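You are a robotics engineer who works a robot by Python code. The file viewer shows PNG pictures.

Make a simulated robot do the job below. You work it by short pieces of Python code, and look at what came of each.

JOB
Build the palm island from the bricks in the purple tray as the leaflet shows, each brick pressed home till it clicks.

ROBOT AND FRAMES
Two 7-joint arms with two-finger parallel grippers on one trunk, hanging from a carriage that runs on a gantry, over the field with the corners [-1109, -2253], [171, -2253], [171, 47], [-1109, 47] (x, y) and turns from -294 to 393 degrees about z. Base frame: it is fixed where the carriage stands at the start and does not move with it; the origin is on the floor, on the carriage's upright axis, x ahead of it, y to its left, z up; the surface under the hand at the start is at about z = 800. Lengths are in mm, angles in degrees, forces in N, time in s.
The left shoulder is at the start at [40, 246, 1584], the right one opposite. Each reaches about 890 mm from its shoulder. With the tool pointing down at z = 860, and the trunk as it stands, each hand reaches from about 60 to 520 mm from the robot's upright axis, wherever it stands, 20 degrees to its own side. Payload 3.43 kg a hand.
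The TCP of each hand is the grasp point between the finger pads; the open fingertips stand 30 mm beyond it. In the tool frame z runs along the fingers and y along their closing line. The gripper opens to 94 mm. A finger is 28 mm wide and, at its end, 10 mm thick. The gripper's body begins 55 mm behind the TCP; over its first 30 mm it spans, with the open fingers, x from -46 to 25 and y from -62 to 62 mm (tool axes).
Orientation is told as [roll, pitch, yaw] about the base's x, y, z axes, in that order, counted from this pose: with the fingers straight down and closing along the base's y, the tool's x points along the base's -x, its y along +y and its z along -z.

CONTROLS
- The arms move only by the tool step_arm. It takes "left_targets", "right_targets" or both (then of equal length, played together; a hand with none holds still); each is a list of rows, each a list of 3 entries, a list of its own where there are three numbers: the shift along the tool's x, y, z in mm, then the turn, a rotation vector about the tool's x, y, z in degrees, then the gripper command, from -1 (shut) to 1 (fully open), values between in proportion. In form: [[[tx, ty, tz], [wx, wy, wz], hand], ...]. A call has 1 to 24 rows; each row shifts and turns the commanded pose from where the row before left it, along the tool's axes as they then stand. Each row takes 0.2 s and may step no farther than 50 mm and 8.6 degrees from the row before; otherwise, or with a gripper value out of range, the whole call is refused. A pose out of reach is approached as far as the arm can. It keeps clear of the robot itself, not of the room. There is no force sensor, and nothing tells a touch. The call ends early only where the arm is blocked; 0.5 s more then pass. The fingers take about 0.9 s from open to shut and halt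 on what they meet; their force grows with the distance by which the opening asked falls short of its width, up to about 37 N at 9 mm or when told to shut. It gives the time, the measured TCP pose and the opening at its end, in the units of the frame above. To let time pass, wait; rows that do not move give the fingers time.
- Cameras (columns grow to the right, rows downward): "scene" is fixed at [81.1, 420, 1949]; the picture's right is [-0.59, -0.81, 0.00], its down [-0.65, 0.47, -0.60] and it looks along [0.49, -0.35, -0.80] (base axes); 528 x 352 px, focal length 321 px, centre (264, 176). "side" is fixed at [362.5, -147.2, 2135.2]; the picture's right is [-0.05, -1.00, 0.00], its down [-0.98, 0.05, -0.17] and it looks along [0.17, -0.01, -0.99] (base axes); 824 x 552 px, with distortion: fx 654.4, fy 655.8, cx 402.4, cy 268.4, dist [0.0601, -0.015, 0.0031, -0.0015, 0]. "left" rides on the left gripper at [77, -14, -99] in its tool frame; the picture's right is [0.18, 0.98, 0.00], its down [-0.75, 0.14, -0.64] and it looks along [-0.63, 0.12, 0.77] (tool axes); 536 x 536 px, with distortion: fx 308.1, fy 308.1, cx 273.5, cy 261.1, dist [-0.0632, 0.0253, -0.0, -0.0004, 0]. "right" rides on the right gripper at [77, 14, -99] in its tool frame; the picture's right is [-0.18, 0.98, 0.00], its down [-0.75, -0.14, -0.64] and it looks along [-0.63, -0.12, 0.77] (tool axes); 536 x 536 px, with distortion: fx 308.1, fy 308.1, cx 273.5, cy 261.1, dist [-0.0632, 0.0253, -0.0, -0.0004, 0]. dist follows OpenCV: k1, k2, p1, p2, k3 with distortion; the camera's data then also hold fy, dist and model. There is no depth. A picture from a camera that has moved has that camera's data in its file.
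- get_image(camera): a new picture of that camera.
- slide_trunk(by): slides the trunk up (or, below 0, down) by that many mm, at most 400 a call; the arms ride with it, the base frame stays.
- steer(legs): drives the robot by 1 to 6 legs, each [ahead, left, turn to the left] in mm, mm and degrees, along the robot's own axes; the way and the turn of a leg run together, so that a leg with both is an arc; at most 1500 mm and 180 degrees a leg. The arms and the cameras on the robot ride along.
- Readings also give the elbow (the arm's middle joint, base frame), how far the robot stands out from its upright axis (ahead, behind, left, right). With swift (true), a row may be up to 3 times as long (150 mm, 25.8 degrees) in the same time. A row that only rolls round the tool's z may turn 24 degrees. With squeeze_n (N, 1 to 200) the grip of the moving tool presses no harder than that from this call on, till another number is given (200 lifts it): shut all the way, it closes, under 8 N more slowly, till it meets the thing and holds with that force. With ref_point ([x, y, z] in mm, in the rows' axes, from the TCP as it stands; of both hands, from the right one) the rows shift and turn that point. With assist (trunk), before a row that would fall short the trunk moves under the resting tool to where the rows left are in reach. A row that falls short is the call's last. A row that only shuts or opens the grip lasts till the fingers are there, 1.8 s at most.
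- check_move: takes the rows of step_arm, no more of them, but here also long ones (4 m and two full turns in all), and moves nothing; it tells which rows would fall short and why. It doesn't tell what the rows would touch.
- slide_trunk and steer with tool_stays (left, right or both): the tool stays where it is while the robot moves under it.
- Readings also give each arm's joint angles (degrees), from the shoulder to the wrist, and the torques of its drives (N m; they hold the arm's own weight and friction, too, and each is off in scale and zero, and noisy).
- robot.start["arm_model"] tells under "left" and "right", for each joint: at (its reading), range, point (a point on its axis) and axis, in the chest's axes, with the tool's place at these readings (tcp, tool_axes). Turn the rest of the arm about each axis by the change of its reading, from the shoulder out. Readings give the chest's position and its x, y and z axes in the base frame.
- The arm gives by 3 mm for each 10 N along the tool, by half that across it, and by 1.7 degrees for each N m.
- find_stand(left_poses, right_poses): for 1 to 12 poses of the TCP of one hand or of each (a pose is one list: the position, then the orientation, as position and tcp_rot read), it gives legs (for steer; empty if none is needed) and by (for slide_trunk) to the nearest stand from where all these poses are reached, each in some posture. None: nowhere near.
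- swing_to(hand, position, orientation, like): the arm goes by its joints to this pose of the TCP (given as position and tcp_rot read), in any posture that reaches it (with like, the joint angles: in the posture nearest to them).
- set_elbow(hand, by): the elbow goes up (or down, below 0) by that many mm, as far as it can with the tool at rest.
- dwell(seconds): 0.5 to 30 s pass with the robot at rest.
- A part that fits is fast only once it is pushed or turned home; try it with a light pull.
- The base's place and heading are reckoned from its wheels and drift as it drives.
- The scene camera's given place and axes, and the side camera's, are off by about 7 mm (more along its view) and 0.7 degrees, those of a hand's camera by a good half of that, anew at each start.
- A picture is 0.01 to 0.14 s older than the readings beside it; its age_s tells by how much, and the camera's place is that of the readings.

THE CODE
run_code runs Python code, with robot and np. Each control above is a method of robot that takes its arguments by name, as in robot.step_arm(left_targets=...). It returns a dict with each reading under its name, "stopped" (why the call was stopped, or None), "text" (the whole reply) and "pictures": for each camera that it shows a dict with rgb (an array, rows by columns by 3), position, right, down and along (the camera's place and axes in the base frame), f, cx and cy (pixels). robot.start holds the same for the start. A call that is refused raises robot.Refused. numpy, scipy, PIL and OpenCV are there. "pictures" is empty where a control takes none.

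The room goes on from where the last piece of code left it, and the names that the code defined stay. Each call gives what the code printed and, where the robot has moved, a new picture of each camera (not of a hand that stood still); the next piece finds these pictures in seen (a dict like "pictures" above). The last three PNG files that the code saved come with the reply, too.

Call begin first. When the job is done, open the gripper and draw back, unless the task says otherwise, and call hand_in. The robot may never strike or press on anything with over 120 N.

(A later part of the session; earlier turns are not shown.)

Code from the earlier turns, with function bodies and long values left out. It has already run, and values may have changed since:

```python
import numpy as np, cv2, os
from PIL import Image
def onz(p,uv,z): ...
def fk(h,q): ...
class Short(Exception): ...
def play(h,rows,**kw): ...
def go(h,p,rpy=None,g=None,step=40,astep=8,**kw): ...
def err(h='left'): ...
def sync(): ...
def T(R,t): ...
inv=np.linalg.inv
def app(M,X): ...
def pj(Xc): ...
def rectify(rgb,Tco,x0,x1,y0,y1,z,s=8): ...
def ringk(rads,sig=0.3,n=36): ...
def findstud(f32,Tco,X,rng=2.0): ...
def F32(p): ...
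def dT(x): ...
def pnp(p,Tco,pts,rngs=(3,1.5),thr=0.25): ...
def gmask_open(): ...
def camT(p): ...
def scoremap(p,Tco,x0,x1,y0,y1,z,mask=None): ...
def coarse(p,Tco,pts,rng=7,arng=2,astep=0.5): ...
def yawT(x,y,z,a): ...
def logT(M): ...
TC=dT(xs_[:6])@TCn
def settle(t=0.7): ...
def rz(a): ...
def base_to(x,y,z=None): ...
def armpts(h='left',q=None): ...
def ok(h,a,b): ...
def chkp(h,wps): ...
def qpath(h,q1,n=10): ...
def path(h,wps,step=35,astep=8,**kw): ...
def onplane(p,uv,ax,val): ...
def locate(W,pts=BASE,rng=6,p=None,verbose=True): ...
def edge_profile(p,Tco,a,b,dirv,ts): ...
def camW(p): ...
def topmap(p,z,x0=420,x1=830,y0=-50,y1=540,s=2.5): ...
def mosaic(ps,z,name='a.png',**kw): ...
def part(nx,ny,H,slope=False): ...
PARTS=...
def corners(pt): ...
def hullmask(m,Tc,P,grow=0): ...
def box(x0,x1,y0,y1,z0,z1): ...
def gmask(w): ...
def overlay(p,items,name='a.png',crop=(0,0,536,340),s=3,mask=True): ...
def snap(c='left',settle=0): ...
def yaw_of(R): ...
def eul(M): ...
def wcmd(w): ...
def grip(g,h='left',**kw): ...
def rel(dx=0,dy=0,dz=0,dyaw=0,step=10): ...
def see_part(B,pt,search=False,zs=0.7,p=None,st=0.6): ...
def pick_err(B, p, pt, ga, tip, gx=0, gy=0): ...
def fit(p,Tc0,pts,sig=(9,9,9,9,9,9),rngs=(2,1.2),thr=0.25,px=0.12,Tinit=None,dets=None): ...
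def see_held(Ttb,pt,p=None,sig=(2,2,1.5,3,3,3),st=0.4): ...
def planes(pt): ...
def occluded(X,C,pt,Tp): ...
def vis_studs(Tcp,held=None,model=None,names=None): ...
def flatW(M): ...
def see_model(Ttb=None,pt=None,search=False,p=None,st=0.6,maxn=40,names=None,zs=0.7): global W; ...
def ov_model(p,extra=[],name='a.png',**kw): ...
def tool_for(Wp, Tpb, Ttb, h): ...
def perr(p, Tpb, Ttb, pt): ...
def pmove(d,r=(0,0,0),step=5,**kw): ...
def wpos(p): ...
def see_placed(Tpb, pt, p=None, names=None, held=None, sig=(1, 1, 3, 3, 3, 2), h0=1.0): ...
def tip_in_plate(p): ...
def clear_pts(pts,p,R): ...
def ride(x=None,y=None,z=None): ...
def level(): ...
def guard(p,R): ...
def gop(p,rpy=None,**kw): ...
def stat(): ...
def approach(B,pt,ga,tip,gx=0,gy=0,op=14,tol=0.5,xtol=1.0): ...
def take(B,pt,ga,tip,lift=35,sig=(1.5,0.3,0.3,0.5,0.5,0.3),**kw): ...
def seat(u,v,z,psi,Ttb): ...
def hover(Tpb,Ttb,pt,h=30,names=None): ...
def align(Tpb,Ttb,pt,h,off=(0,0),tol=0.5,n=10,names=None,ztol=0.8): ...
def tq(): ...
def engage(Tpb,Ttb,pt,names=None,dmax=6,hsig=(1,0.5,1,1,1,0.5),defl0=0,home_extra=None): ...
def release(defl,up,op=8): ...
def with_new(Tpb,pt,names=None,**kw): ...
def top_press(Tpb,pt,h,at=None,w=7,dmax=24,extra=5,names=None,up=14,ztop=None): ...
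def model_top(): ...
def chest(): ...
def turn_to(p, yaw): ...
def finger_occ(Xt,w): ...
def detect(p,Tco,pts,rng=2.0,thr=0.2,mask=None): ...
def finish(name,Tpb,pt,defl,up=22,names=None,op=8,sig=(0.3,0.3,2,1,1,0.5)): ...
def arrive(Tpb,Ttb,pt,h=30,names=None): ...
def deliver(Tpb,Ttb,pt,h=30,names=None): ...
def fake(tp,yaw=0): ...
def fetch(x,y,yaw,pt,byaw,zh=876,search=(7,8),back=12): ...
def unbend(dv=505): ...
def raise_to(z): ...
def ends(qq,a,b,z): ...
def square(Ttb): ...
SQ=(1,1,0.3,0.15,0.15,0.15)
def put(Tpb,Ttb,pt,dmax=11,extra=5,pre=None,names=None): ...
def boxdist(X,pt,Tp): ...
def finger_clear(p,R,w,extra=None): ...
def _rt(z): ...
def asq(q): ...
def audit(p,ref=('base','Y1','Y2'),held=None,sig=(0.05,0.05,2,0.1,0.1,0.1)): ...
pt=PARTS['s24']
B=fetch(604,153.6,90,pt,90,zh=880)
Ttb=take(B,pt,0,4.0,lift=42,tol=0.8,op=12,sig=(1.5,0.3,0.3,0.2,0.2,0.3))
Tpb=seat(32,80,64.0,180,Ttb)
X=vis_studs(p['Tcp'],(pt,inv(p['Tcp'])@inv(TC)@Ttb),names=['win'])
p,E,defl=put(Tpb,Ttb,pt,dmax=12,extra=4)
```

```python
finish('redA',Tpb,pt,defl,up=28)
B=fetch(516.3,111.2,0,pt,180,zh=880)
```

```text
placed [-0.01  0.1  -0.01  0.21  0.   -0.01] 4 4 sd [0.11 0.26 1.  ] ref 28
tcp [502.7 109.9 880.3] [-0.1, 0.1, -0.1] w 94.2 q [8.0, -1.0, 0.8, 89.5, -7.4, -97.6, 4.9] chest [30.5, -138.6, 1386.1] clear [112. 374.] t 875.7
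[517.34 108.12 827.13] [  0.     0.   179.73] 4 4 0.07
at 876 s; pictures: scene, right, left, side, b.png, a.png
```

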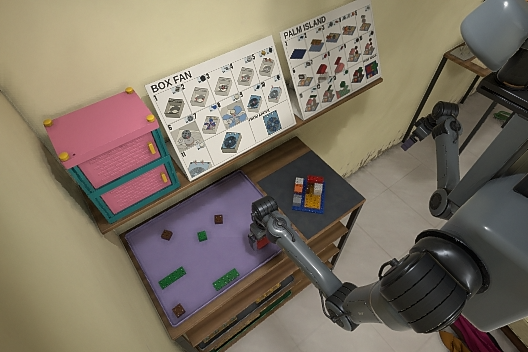

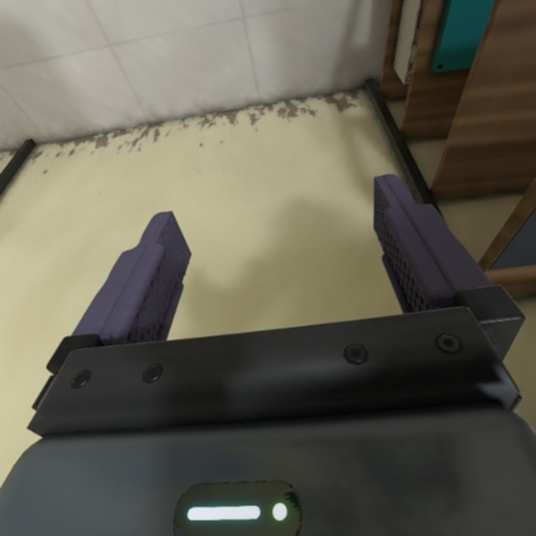

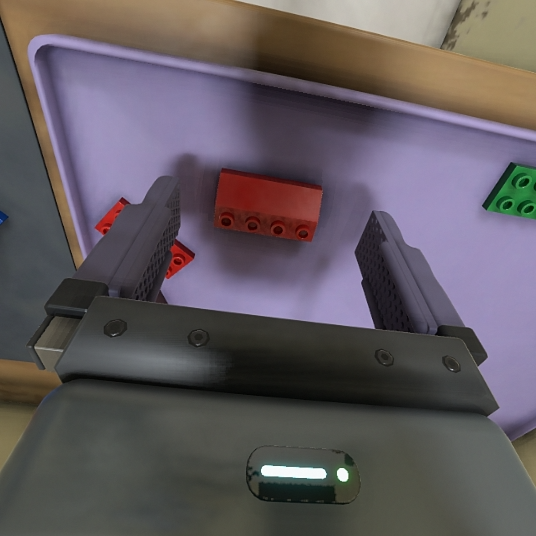

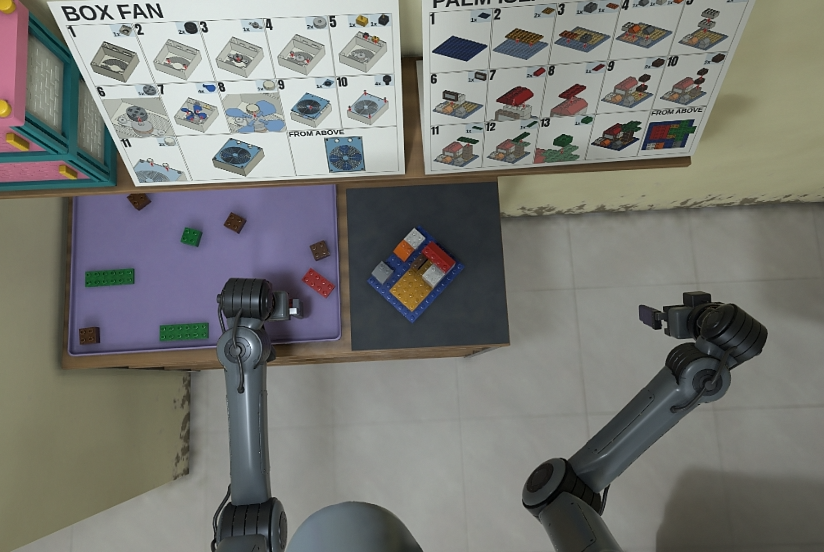

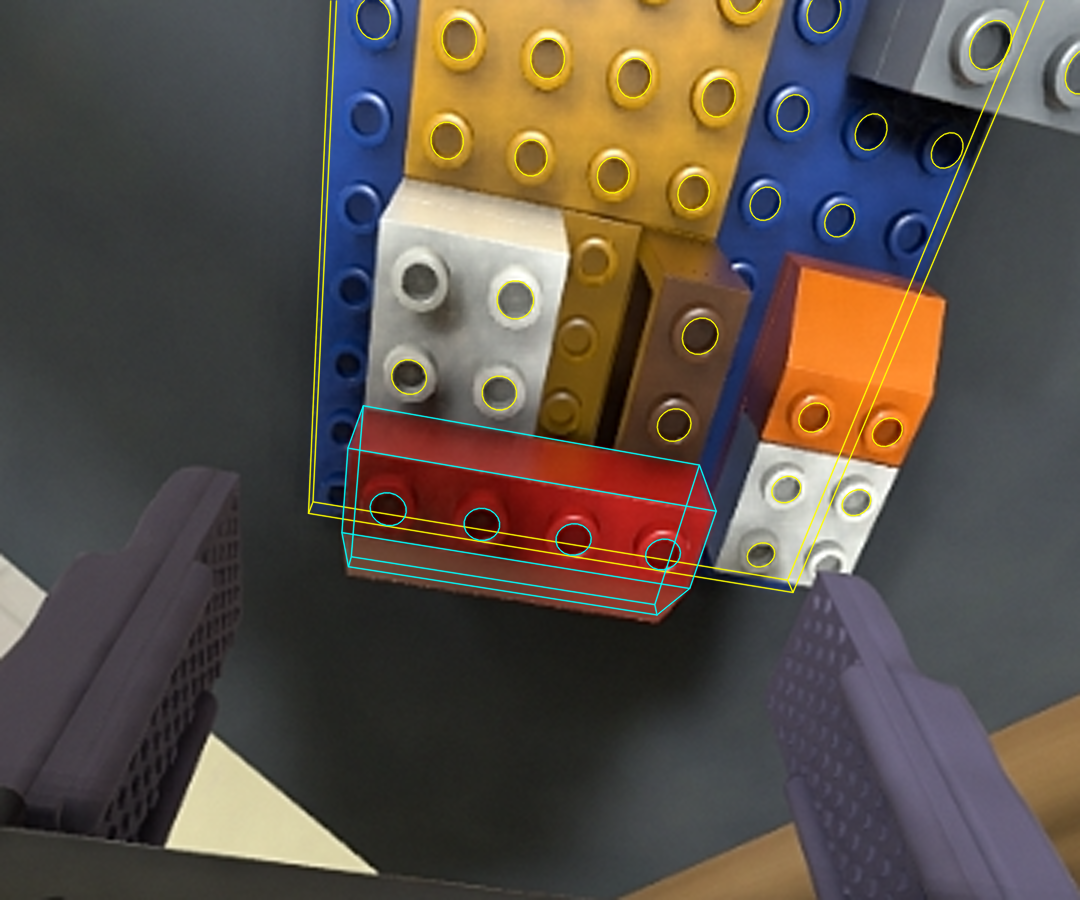

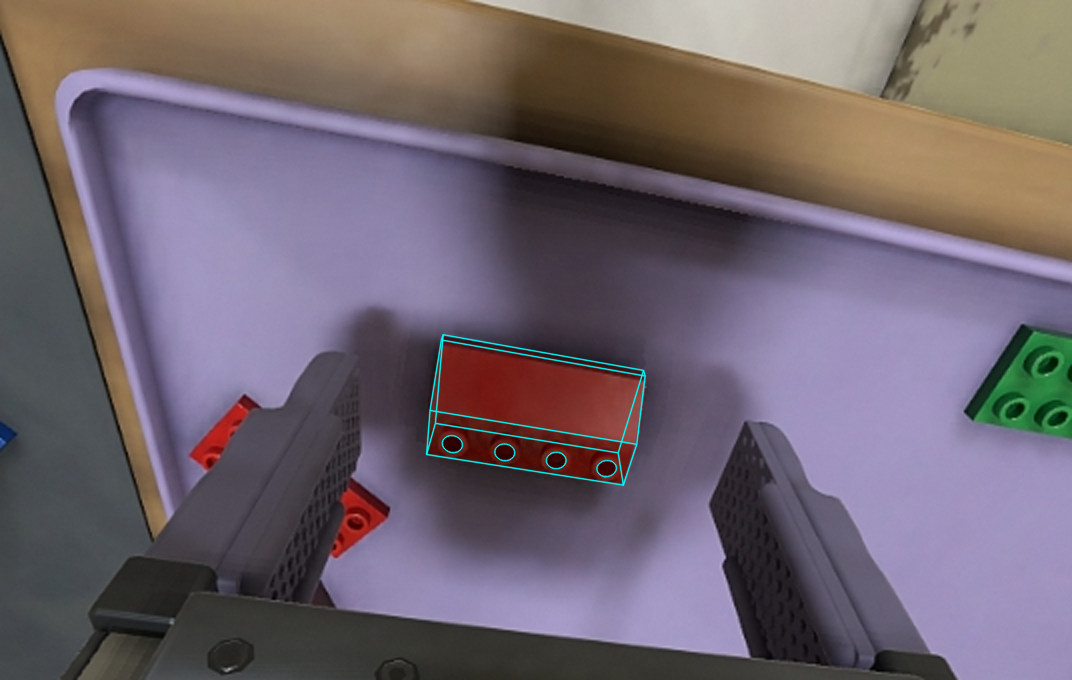

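```python
Ttb=take(B,pt,180,4.0,lift=42,tol=0.8,op=12,sig=(1.5,0.3,0.3,0.2,0.2,0.3));stat()
Image.open('a.png').save('b.png')
Tpb=seat(64,80,64.0,180,Ttb);print(eul(Tpb))
p=deliver(Tpb,Ttb,pt,h=33)
```

```text
tip 29.2 d [ 14.55  -1.72 -17.12] -0.15 4 4 0.08 z 803.98
 tip 7.0 d [ -0.58   0.29 -22.02] -0.32 4 4 0.05 z 803.98
 tip 4.0 d [ 0.2  -1.52 -3.62] 0.22 4 4 0.09 z 803.78
 tip 4.0 d [-0.14 -0.18 -0.49] -0.33 4 4 0.08 z 803.71
before [ 0.2  -0.21 11.29]
held: pos [ 0.04  0.   11.3 ] rot [ -0.15   0.2  180.  ] w 62.5 4 4 0.08 sd [0.13 0.04 0.17 0.18 0.2  0.16]
held: pos [ 0.06  0.   11.28] rot [  -0.12    0.2  -179.92] w 62.5 4 4 0.1 sd [0.13 0.04 0.17 0.18 0.2  0.16]
tcp [517.5 106.8 880.3] [-0.1, 0.2, -0.1] w 62.5 q [10.6, -0.9, 0.2, 86.1, -7.0, -96.9, 5.1] chest [30.5, -138.7, 1386.0] clear [ 97. 377.] t 888.0
[0. 0. 0.]
tcp [ 576.4 -195.   920.3] [0.1, 0.1, -45.6] w 62.5 q [11.3, -1.9, 3.8, 84.6, -25.3, -96.3, -25.7] chest [91.6, -436.7, 1430.9] clear [ 38. 666.] t 896.4
model 38 39 0.16 [ 574.44 -173.49  812.24] [  0.2   -0.31 134.57]
E [-0.26 -2.16 32.73 -0.42  0.41 -0.09]
at 897 s; pictures: scene, right, left, side, b.png, a.png
```

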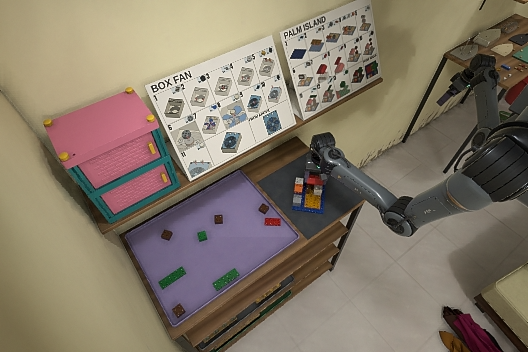

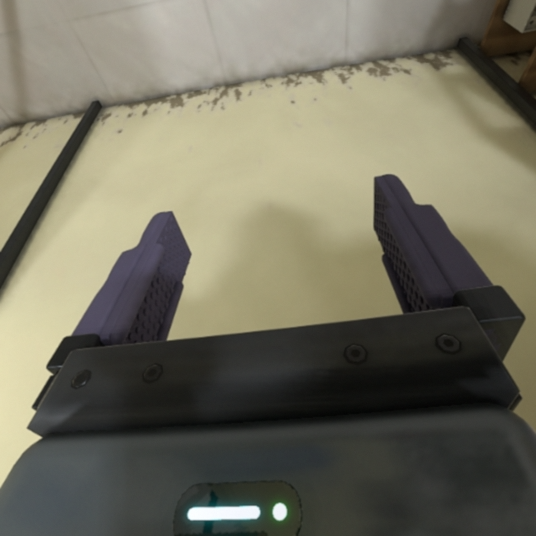

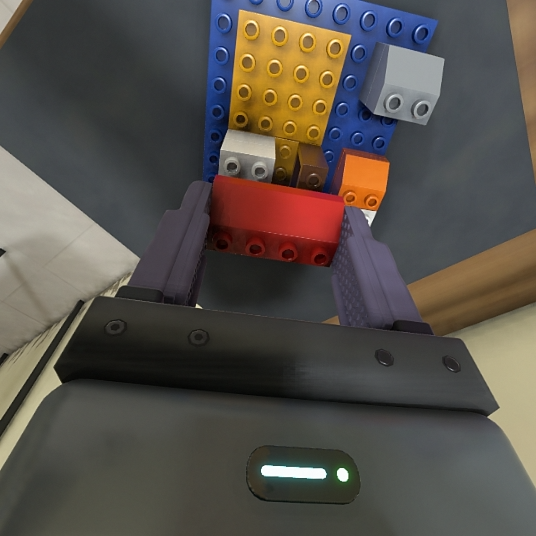

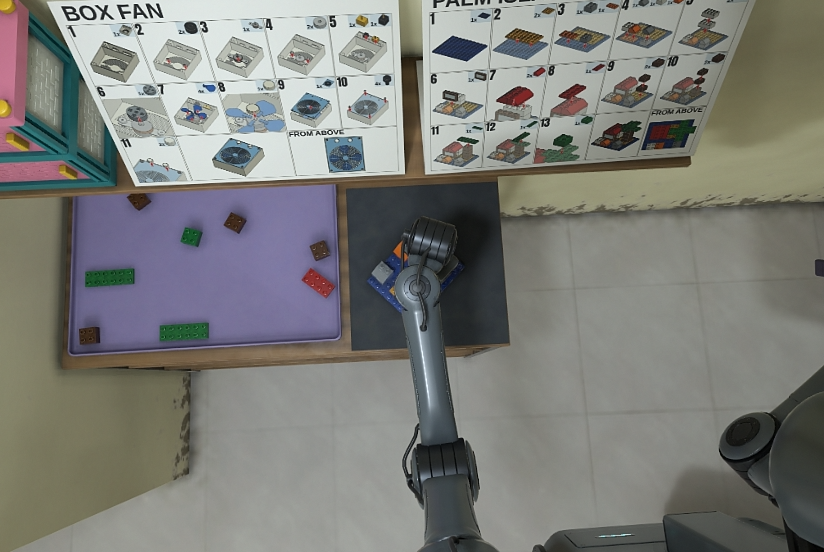

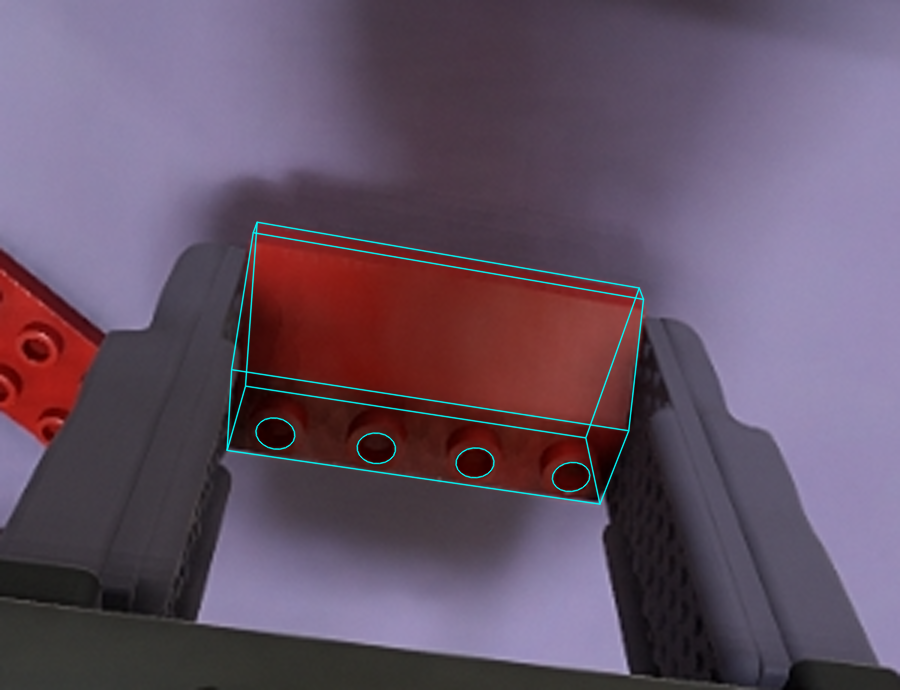

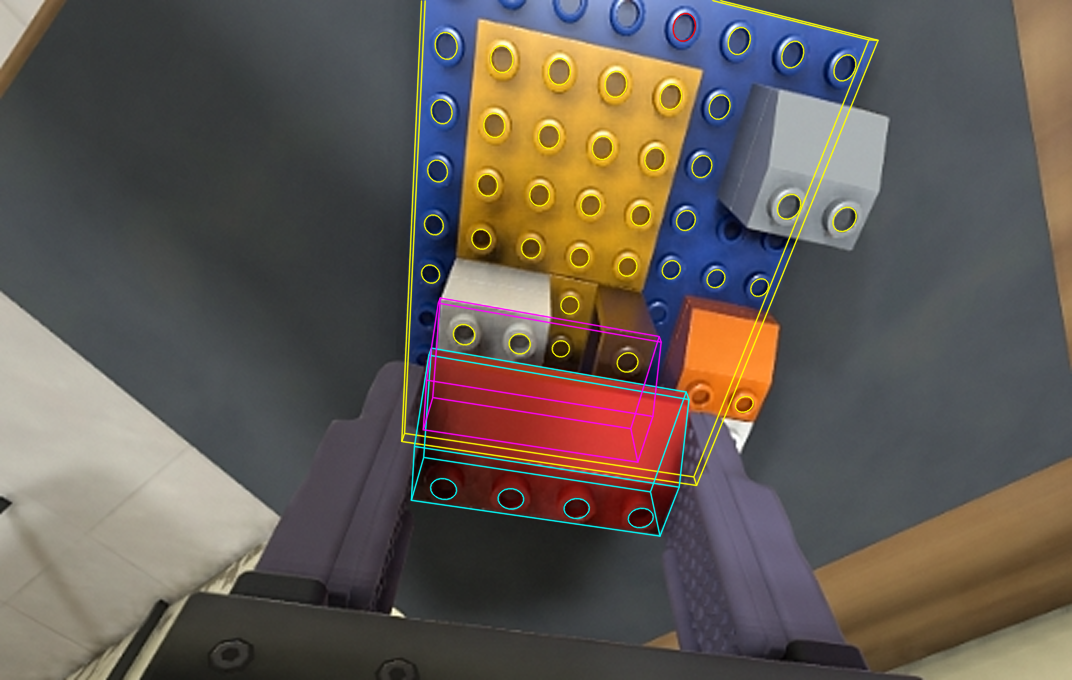

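```python
align(Tpb,Ttb,pt,22.5,off=(2,0),tol=0.8,ztol=1.2)
align(Tpb,Ttb,pt,15,off=(2,0),tol=1.0,n=2,ztol=1.5)
align(Tpb,Ttb,pt,5.8,off=(0.4,0),tol=0.6)
p,E,defl=engage(Tpb,Ttb,pt,dmax=12,home_extra=4,hsig=(0.5,0.5,0.5,0.3,0.3,0.3))
```

```text
al [-0.4  -2.18 32.71 -0.35  0.35 -0.09] 22 24
 al [ 2.37 -0.64 23.25 -0.31  0.28 -0.12] 23 24
 al [ 2.28 -0.68 23.31 -0.3   0.28 -0.12] 23 24
 al [ 2.42  0.97 14.87 -0.34  0.33 -0.11] 20 22
 al [ 1.34  0.79 14.84 -0.33  0.32 -0.12] 22 22
 al [ 1.39  0.82 14.82 -0.34  0.32 -0.12] 22 22
 al [ 2.1  -1.08  6.33 -0.44  0.35  0.43] 23 23
 al [ 0.67 -0.86  6.34 -0.38  0.23 -0.09] 22 22
 al [ 0.77 -0.86  6.32 -0.37  0.25 -0.09] 22 22
 al [ 0.37  0.67  6.05 -0.28  0.25 -0.11] 23 23
 en [ 0.2   0.65  5.63 -0.35  0.29 -0.11] hand h 5.86 defl 0.5 tq 0.1 22 4
 en [ 0.17  0.66  5.59 -0.34  0.29 -0.11] hand h 5.84 defl 0.5 tq 0.1 22 4
 en [-0.57 -0.54  5.64 -0.38  0.34 -0.1 ] hand h 5.90 defl 0.6 tq 0.1 23 4
 en [ 0.47 -0.37  4.51 -0.36  0.3  -0.09] hand h 4.73 defl -0.7 tq 0.1 22 4
 en [-0.2  -0.09  3.42 -0.37  0.31  0.06] hand h 3.62 defl 0.3 tq -0.9 22 4
 en [-0.25 -0.09  2.89 -0.22  0.12  0.07] hand h 3.14 defl 2.3 tq -2.8 23 4
 en [-0.25 -0.08  2.45 -0.17  0.09  0.1 ] hand h 2.65 defl 4.4 tq -3.9 22 4
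 en [-0.23 -0.07  0.72 -0.22  0.09  0.11] hand h 0.92 defl 5.1 tq -3.8 23 4
 en [-0.24 -0.1  -0.12 -0.1   0.26  0.07] hand h 0.09 defl 6.8 tq -4.8 22 4
 en [-0.18 -0.1  -0.07 -0.06  0.22  0.04] hand h 0.01 defl 9.2 tq -7.7 23 4
 en [-0.16 -0.09 -0.08 -0.06  0.22  0.03] hand h -0.01 defl 11.1 tq -9.2 23 4
at 921 s; pictures: scene, left, side
```

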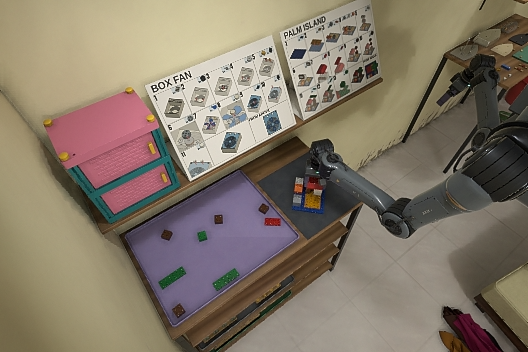

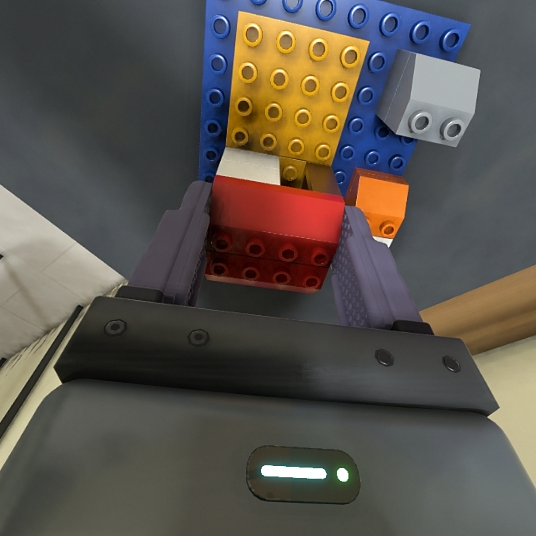

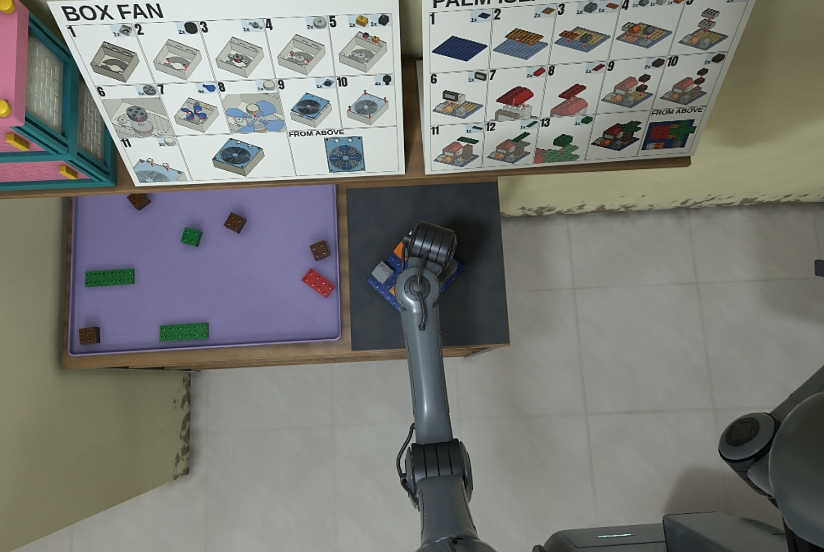

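```python
finish('redB',Tpb,pt,defl,up=28)
pt=PARTS['p24']
B=fetch(565,28,48,pt,48,zh=876)
qq=asq(snap())
```

```text
placed [-0.01  0.07  0.02  0.14  0.   -0.01] 4 4 sd [0.1  0.24 1.  ] ref 29
tcp [556.3  17.4 874.9] [0.0, 0.1, 48.0] w 93.8 q [9.4, 0.9, -7.7, 87.9, 17.3, -97.5, 36.6] chest [79.3, -220.5, 1380.1] clear [ 58. 453.] t 935.5
[564.48  27.58 813.75] [-0.02 -0.02 50.92] 8 8 0.07
at 936 s; pictures: scene, right, left, side, b.png, a.png
```

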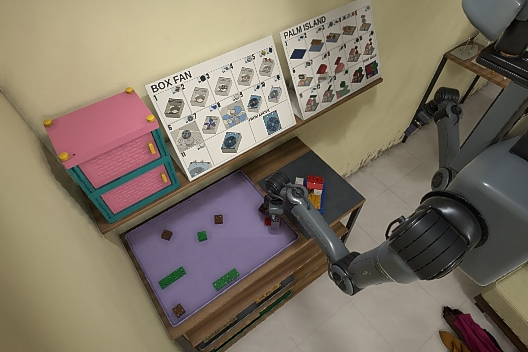

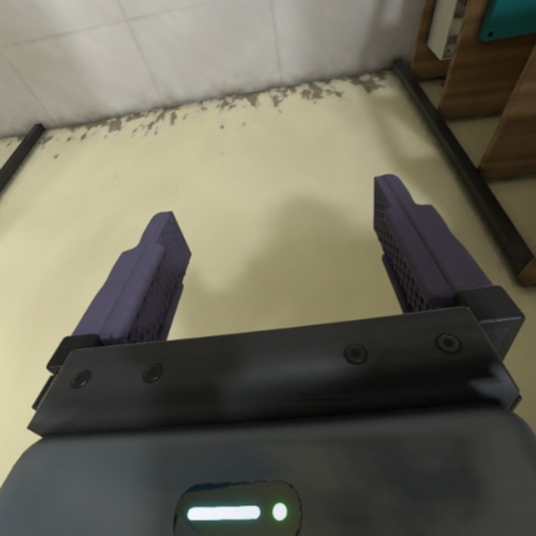

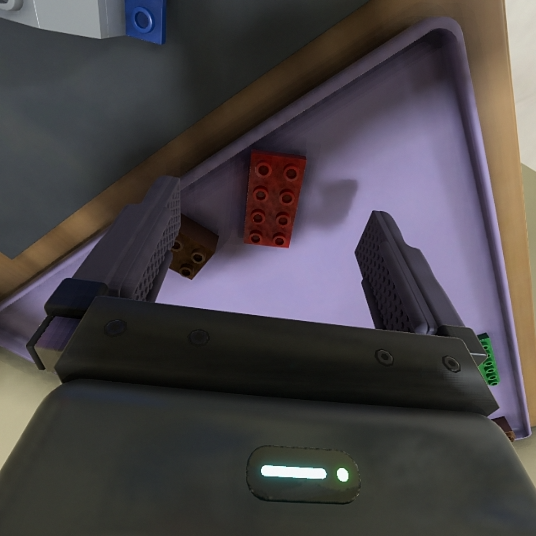

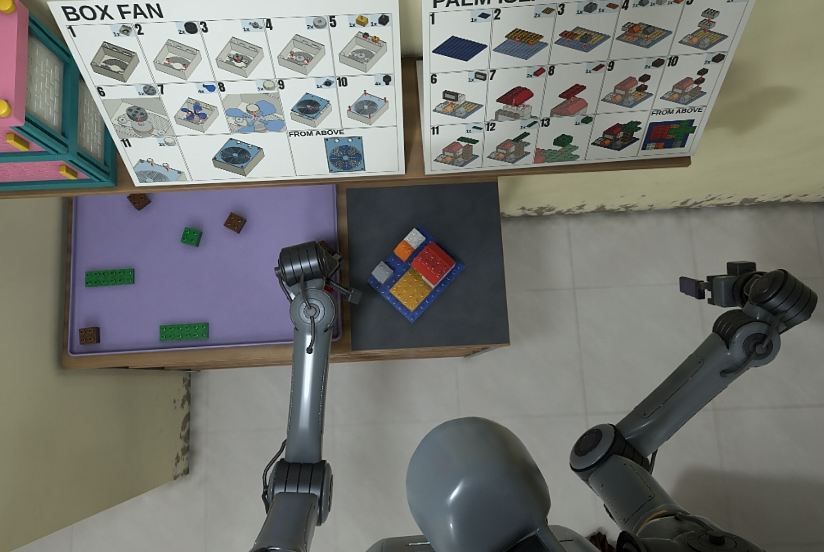

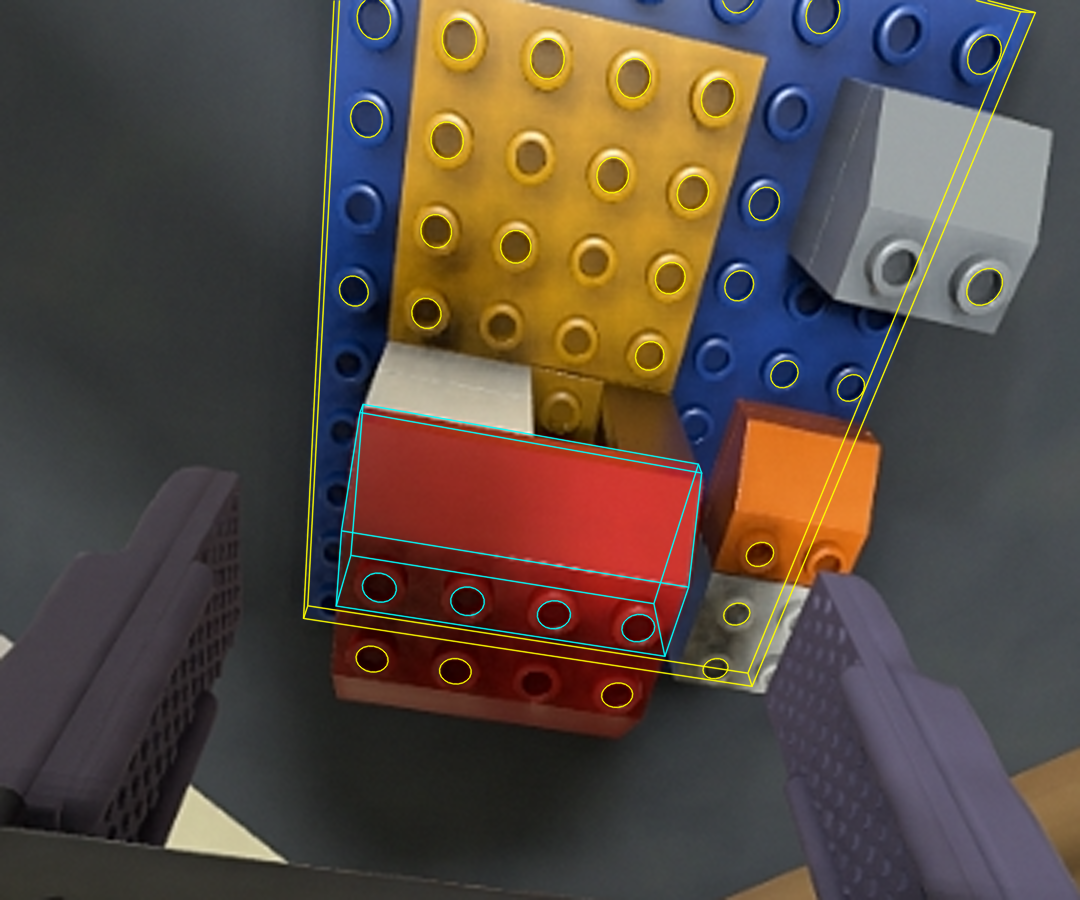

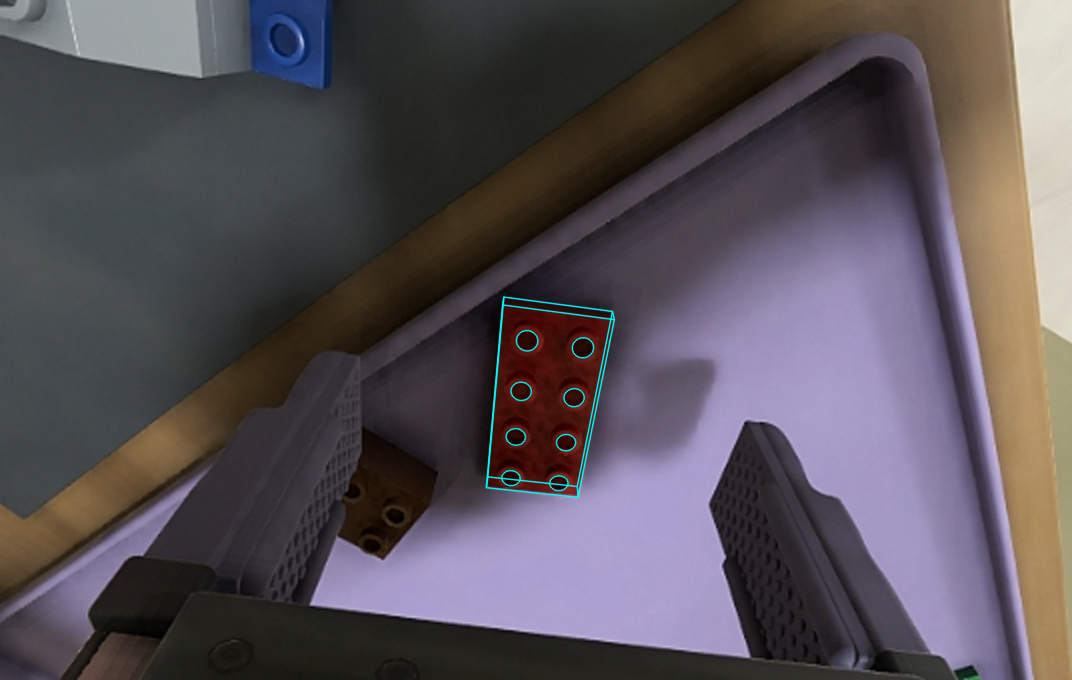

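```python
import inspect
print(B)
print(stat())
```

```text
[[  0.63  -0.78  -0.   564.48]
 [  0.78   0.63  -0.    27.58]
 [  0.    -0.     1.   813.75]
 [  0.     0.     0.     1.  ]]
tcp [556.4  17.4 874.9] [0.0, 0.1, 48.0] w 93.8 q [9.4, 0.9, -7.7, 87.9, 17.3, -97.5, 36.6] chest [79.3, -220.5, 1380.1] clear [ 58. 453.] t 936.1
None
at 936 s; pictures: none, as the robot has not moved
```

```python
from PIL import Image
qq=snap()
print(type(qq), qq.keys() if hasattr(qq,'keys') else None)
Image.fromarray(qq['rgb']).resize((1072,1072),Image.LANCZOS).save('a.png')
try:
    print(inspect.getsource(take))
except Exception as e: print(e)
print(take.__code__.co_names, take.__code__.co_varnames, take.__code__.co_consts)
```

```text
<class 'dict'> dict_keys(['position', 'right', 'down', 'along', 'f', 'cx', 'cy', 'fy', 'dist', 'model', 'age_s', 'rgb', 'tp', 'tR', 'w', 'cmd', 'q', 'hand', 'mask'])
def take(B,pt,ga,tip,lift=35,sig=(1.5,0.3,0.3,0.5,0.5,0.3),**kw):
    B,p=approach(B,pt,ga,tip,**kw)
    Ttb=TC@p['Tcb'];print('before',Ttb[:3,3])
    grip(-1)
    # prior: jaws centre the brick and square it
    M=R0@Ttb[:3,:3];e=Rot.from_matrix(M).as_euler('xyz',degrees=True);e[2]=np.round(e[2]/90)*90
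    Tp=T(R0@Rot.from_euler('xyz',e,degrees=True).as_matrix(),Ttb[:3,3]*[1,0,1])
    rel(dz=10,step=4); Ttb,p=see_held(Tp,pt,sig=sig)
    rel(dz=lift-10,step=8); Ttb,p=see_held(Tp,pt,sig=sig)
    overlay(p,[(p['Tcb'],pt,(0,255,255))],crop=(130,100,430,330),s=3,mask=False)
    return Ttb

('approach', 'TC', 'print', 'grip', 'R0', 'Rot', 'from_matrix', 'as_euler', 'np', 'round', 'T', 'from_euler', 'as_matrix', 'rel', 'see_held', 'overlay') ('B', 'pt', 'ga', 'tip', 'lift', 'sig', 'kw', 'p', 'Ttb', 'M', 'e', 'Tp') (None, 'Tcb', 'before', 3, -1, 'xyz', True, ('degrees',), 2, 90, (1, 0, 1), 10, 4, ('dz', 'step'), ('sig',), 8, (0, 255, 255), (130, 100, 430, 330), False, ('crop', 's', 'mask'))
at 936 s; pictures: a.png
```

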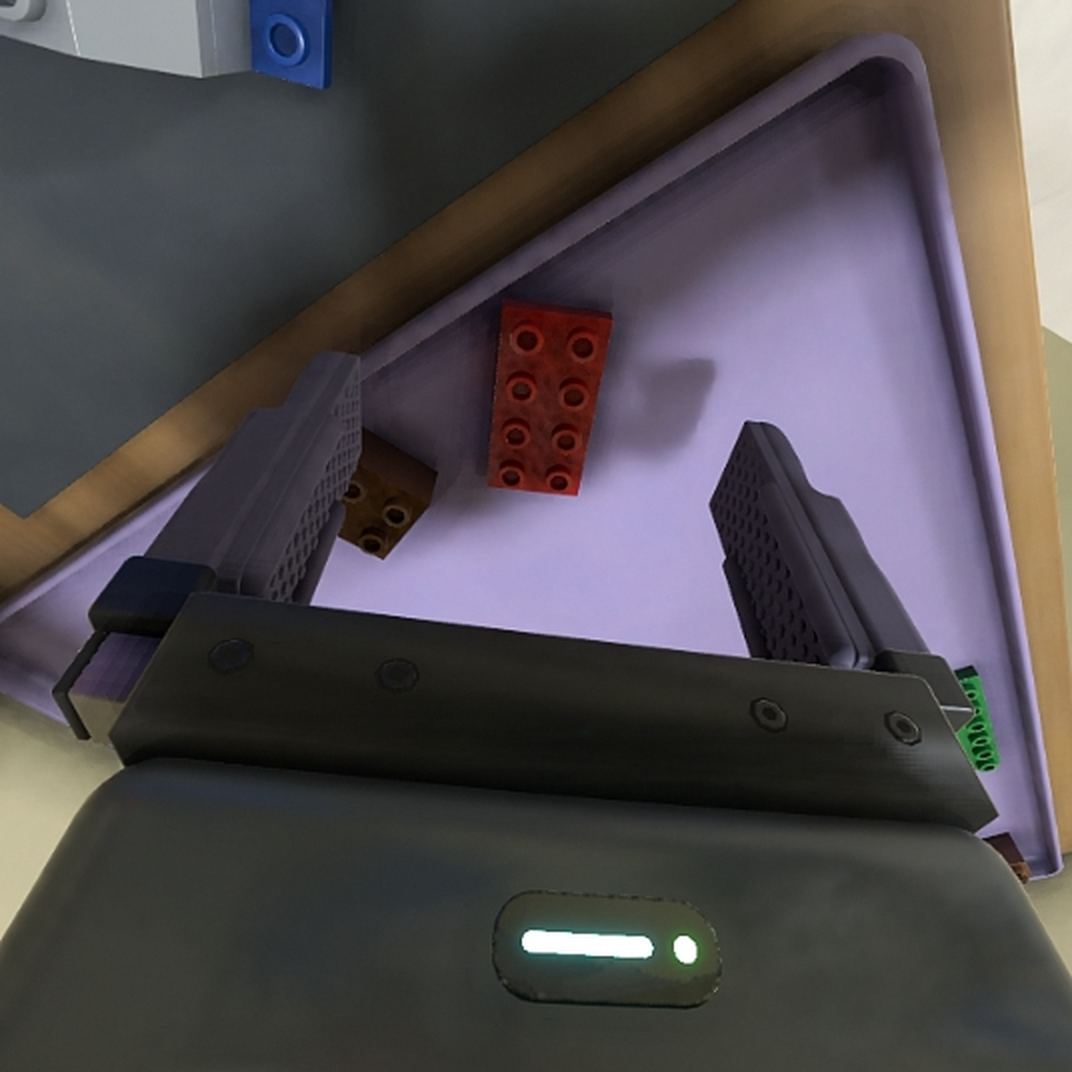

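```python
for uv,z in [((200,175),820),((250,147),820),((300,118),820),((200,190),804),((250,163),804),((300,135),804)]:
    print(uv,z,onz(qq,np.array(uv,float),z))
```

```text
(200, 175) 820 [585.25 -11.51 820.  ]
(250, 147) 820 [554.11 -10.   820.  ]
(300, 118) 820 [526.    -9.26 820.  ]
(200, 190) 804 [598.67   0.04 804.  ]
(250, 163) 804 [563.22   1.83 804.  ]
(300, 135) 804 [531.22   2.74 804.  ]
at 936 s; pictures: none, as the robot has not moved
```

```python
pt=PARTS['p24']
Ttb=take(B,pt,0,2.0,lift=40,tol=0.6,op=9,sig=(1.5,0.3,0.3,0.2,0.2,0.2))
stat()
```

```text
tip 16.4 d [  8.1   10.27 -25.15] 2.97 8 8 0.07 z 803.45
 tip 5.0 d [  1.26  -0.32 -10.69] 0.16 8 8 0.06 z 804.41
 tip 2.0 d [-0.58  0.53 -3.3 ] -0.38 8 8 0.03 z 804.5
 tip 2.0 d [-0.57  0.59 -0.38] 0.2 8 8 0.08 z 804.42
before [-0.06  0.81 21.98]
held: pos [-0.1   0.04 21.87] rot [-0.03 -0.28  0.11] w 30.5 8 8 0.08 sd [0.11 0.03 0.18 0.17 0.14 0.06]
held: pos [-0.08  0.05 21.84] rot [-0.01 -0.24  0.15] w 30.5 8 8 0.05 sd [0.11 0.03 0.18 0.17 0.14 0.06]
tcp [565.   29.4 877.7] [-0.1, 0.3, 50.8] w 30.5 q [11.1, 1.0, -6.4, 86.0, 18.1, -97.5, 37.1] chest [79.3, -220.5, 1380.1] clear [ 48. 441.] t 947.9
at 948 s; pictures: scene, left, side, a.png
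```

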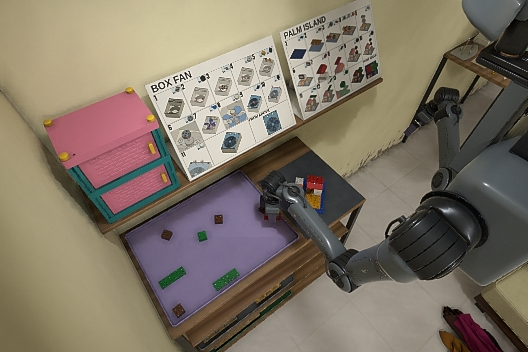

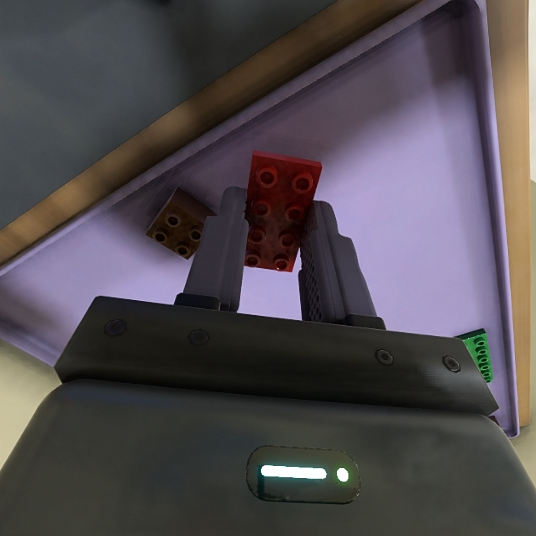

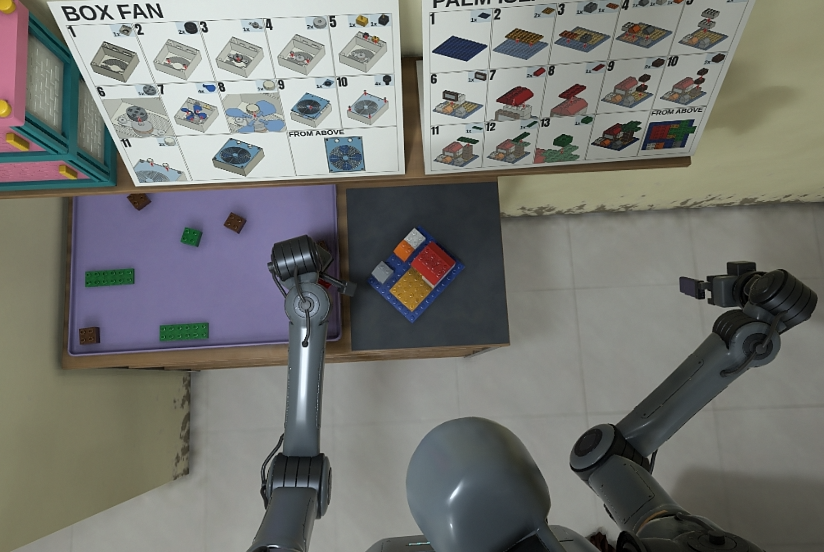

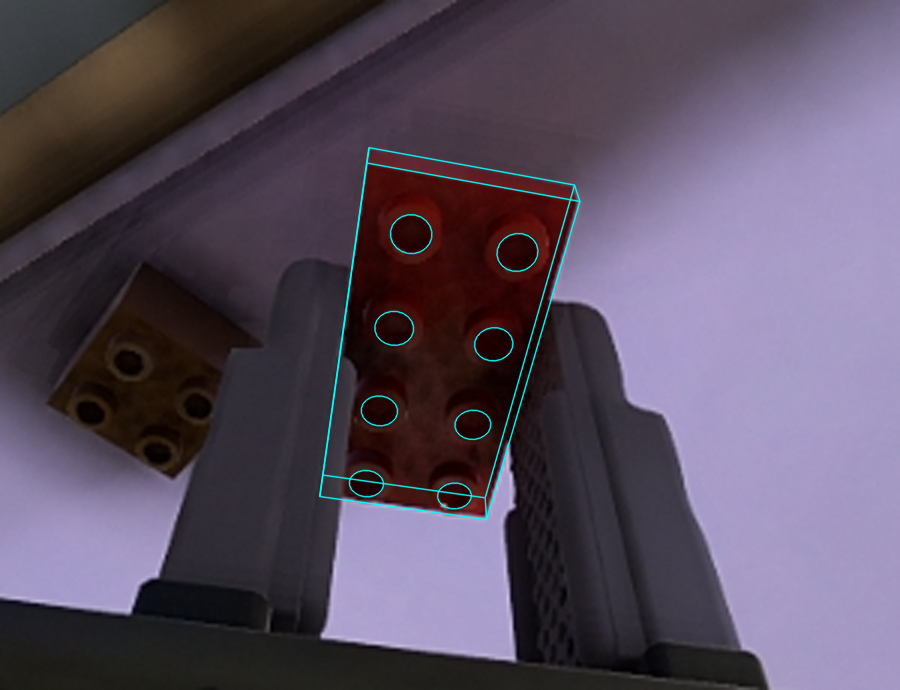

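```python
Ttb,p=see_held(square(Ttb),pt,sig=SQ)
try:
    Bb,_,inf=see_part(yawT(631,23,0,12),PARTS['b22'],search=(8,44),p=dict(p));print('brown3',Bb[:3,3],eul(Bb),inf['good'],inf['n'],inf['med'])
except Exception as e: print(e)
Tpb=seat(48,80,70.4,-90,Ttb)
p=deliver(Tpb,Ttb,pt,h=20)
stat()
```

```text
held: pos [ 0.03  0.02 21.66] rot [-0.06 -0.05  0.14] w 30.5 8 8 0.08 sd [0.1  0.03 0.17 0.13 0.12 0.06]
brown3 [629.88  23.27 827.33] [-0.02 -0.   20.01] 3 3 0.05
tcp [ 587.  -206.1  925.4] [0.0, 0.3, 44.6] w 30.5 q [10.9, 0.7, -5.8, 86.7, 13.8, -97.8, 34.6] chest [100.1, -452.3, 1425.2] clear [ 28. 675.] t 955.3
model 17 25 0.13 [ 574.25 -172.35  812.56] [  0.04  -0.08 134.47]
E [-0.9  -1.27 20.82  0.11  0.13  0.17]
tcp [ 587.  -206.1  925.4] [0.0, 0.2, 44.5] w 30.5 q [10.9, 0.7, -5.8, 86.7, 13.8, -97.8, 34.6] chest [100.1, -452.3, 1425.2] clear [ 28. 675.] t 955.9
at 956 s; pictures: scene, right, left, side, a.png
```

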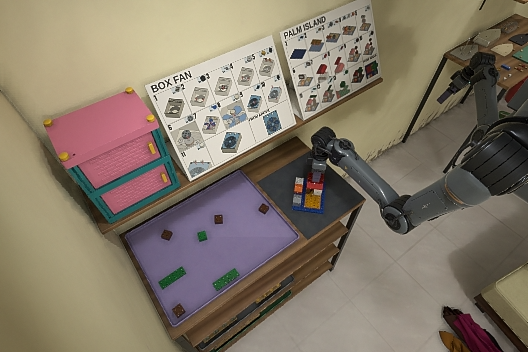

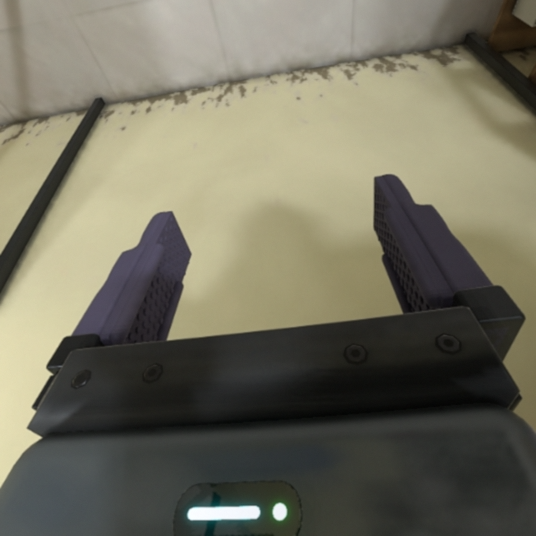

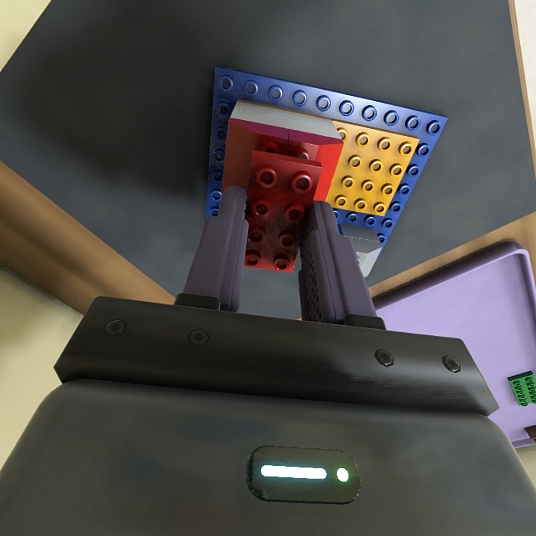

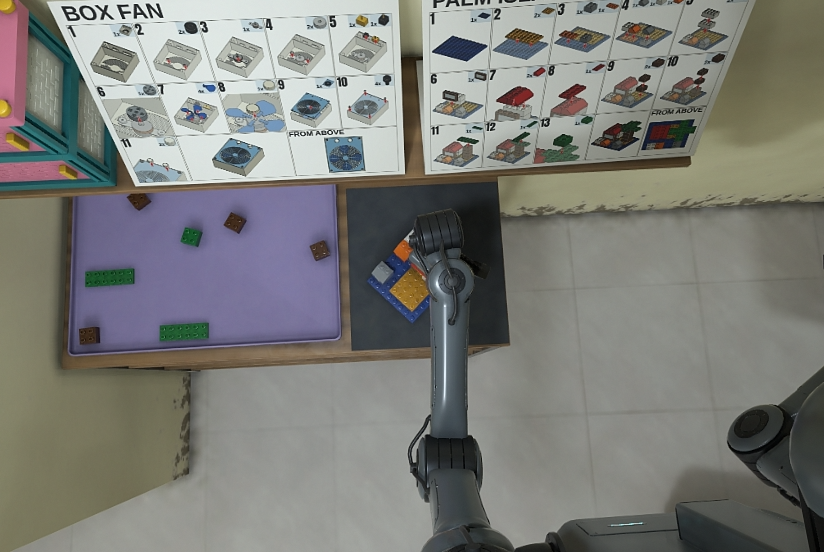

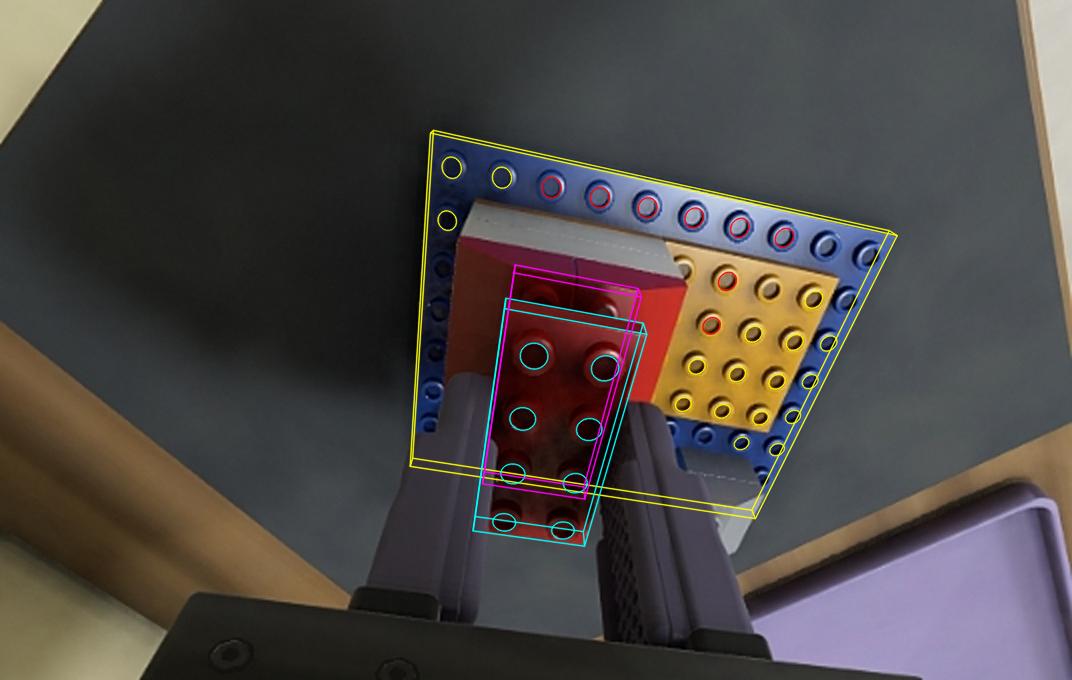

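```python
side0=seen['side']
Image.fromarray(side0['rgb'][180:360,60:350]).resize((1160,720),Image.LANCZOS).save('c.png')
p,E=align(Tpb,Ttb,pt,9,tol=0.6)
ov_model(p,[(p['Tcp']@Tpb,pt,(255,0,255)),(inv(TC)@Ttb,pt,(0,255,255))],name='a.png',crop=(150,20,460,300),s=4)
Image.fromarray(p['rgb'][20:300,150:460]).resize((1240,1120),Image.LANCZOS).save('b.png')
```

```text
al [-0.87 -1.28 20.91  0.16  0.16  0.17] 12 19
 al [-0.31 -1.32  7.74  0.11  0.14  0.2 ] 15 20
 al [-0.42 -0.33  8.5   0.07  0.08  0.18] 14 20
at 959 s; pictures: scene, left, side, c.png, a.png, b.png
```

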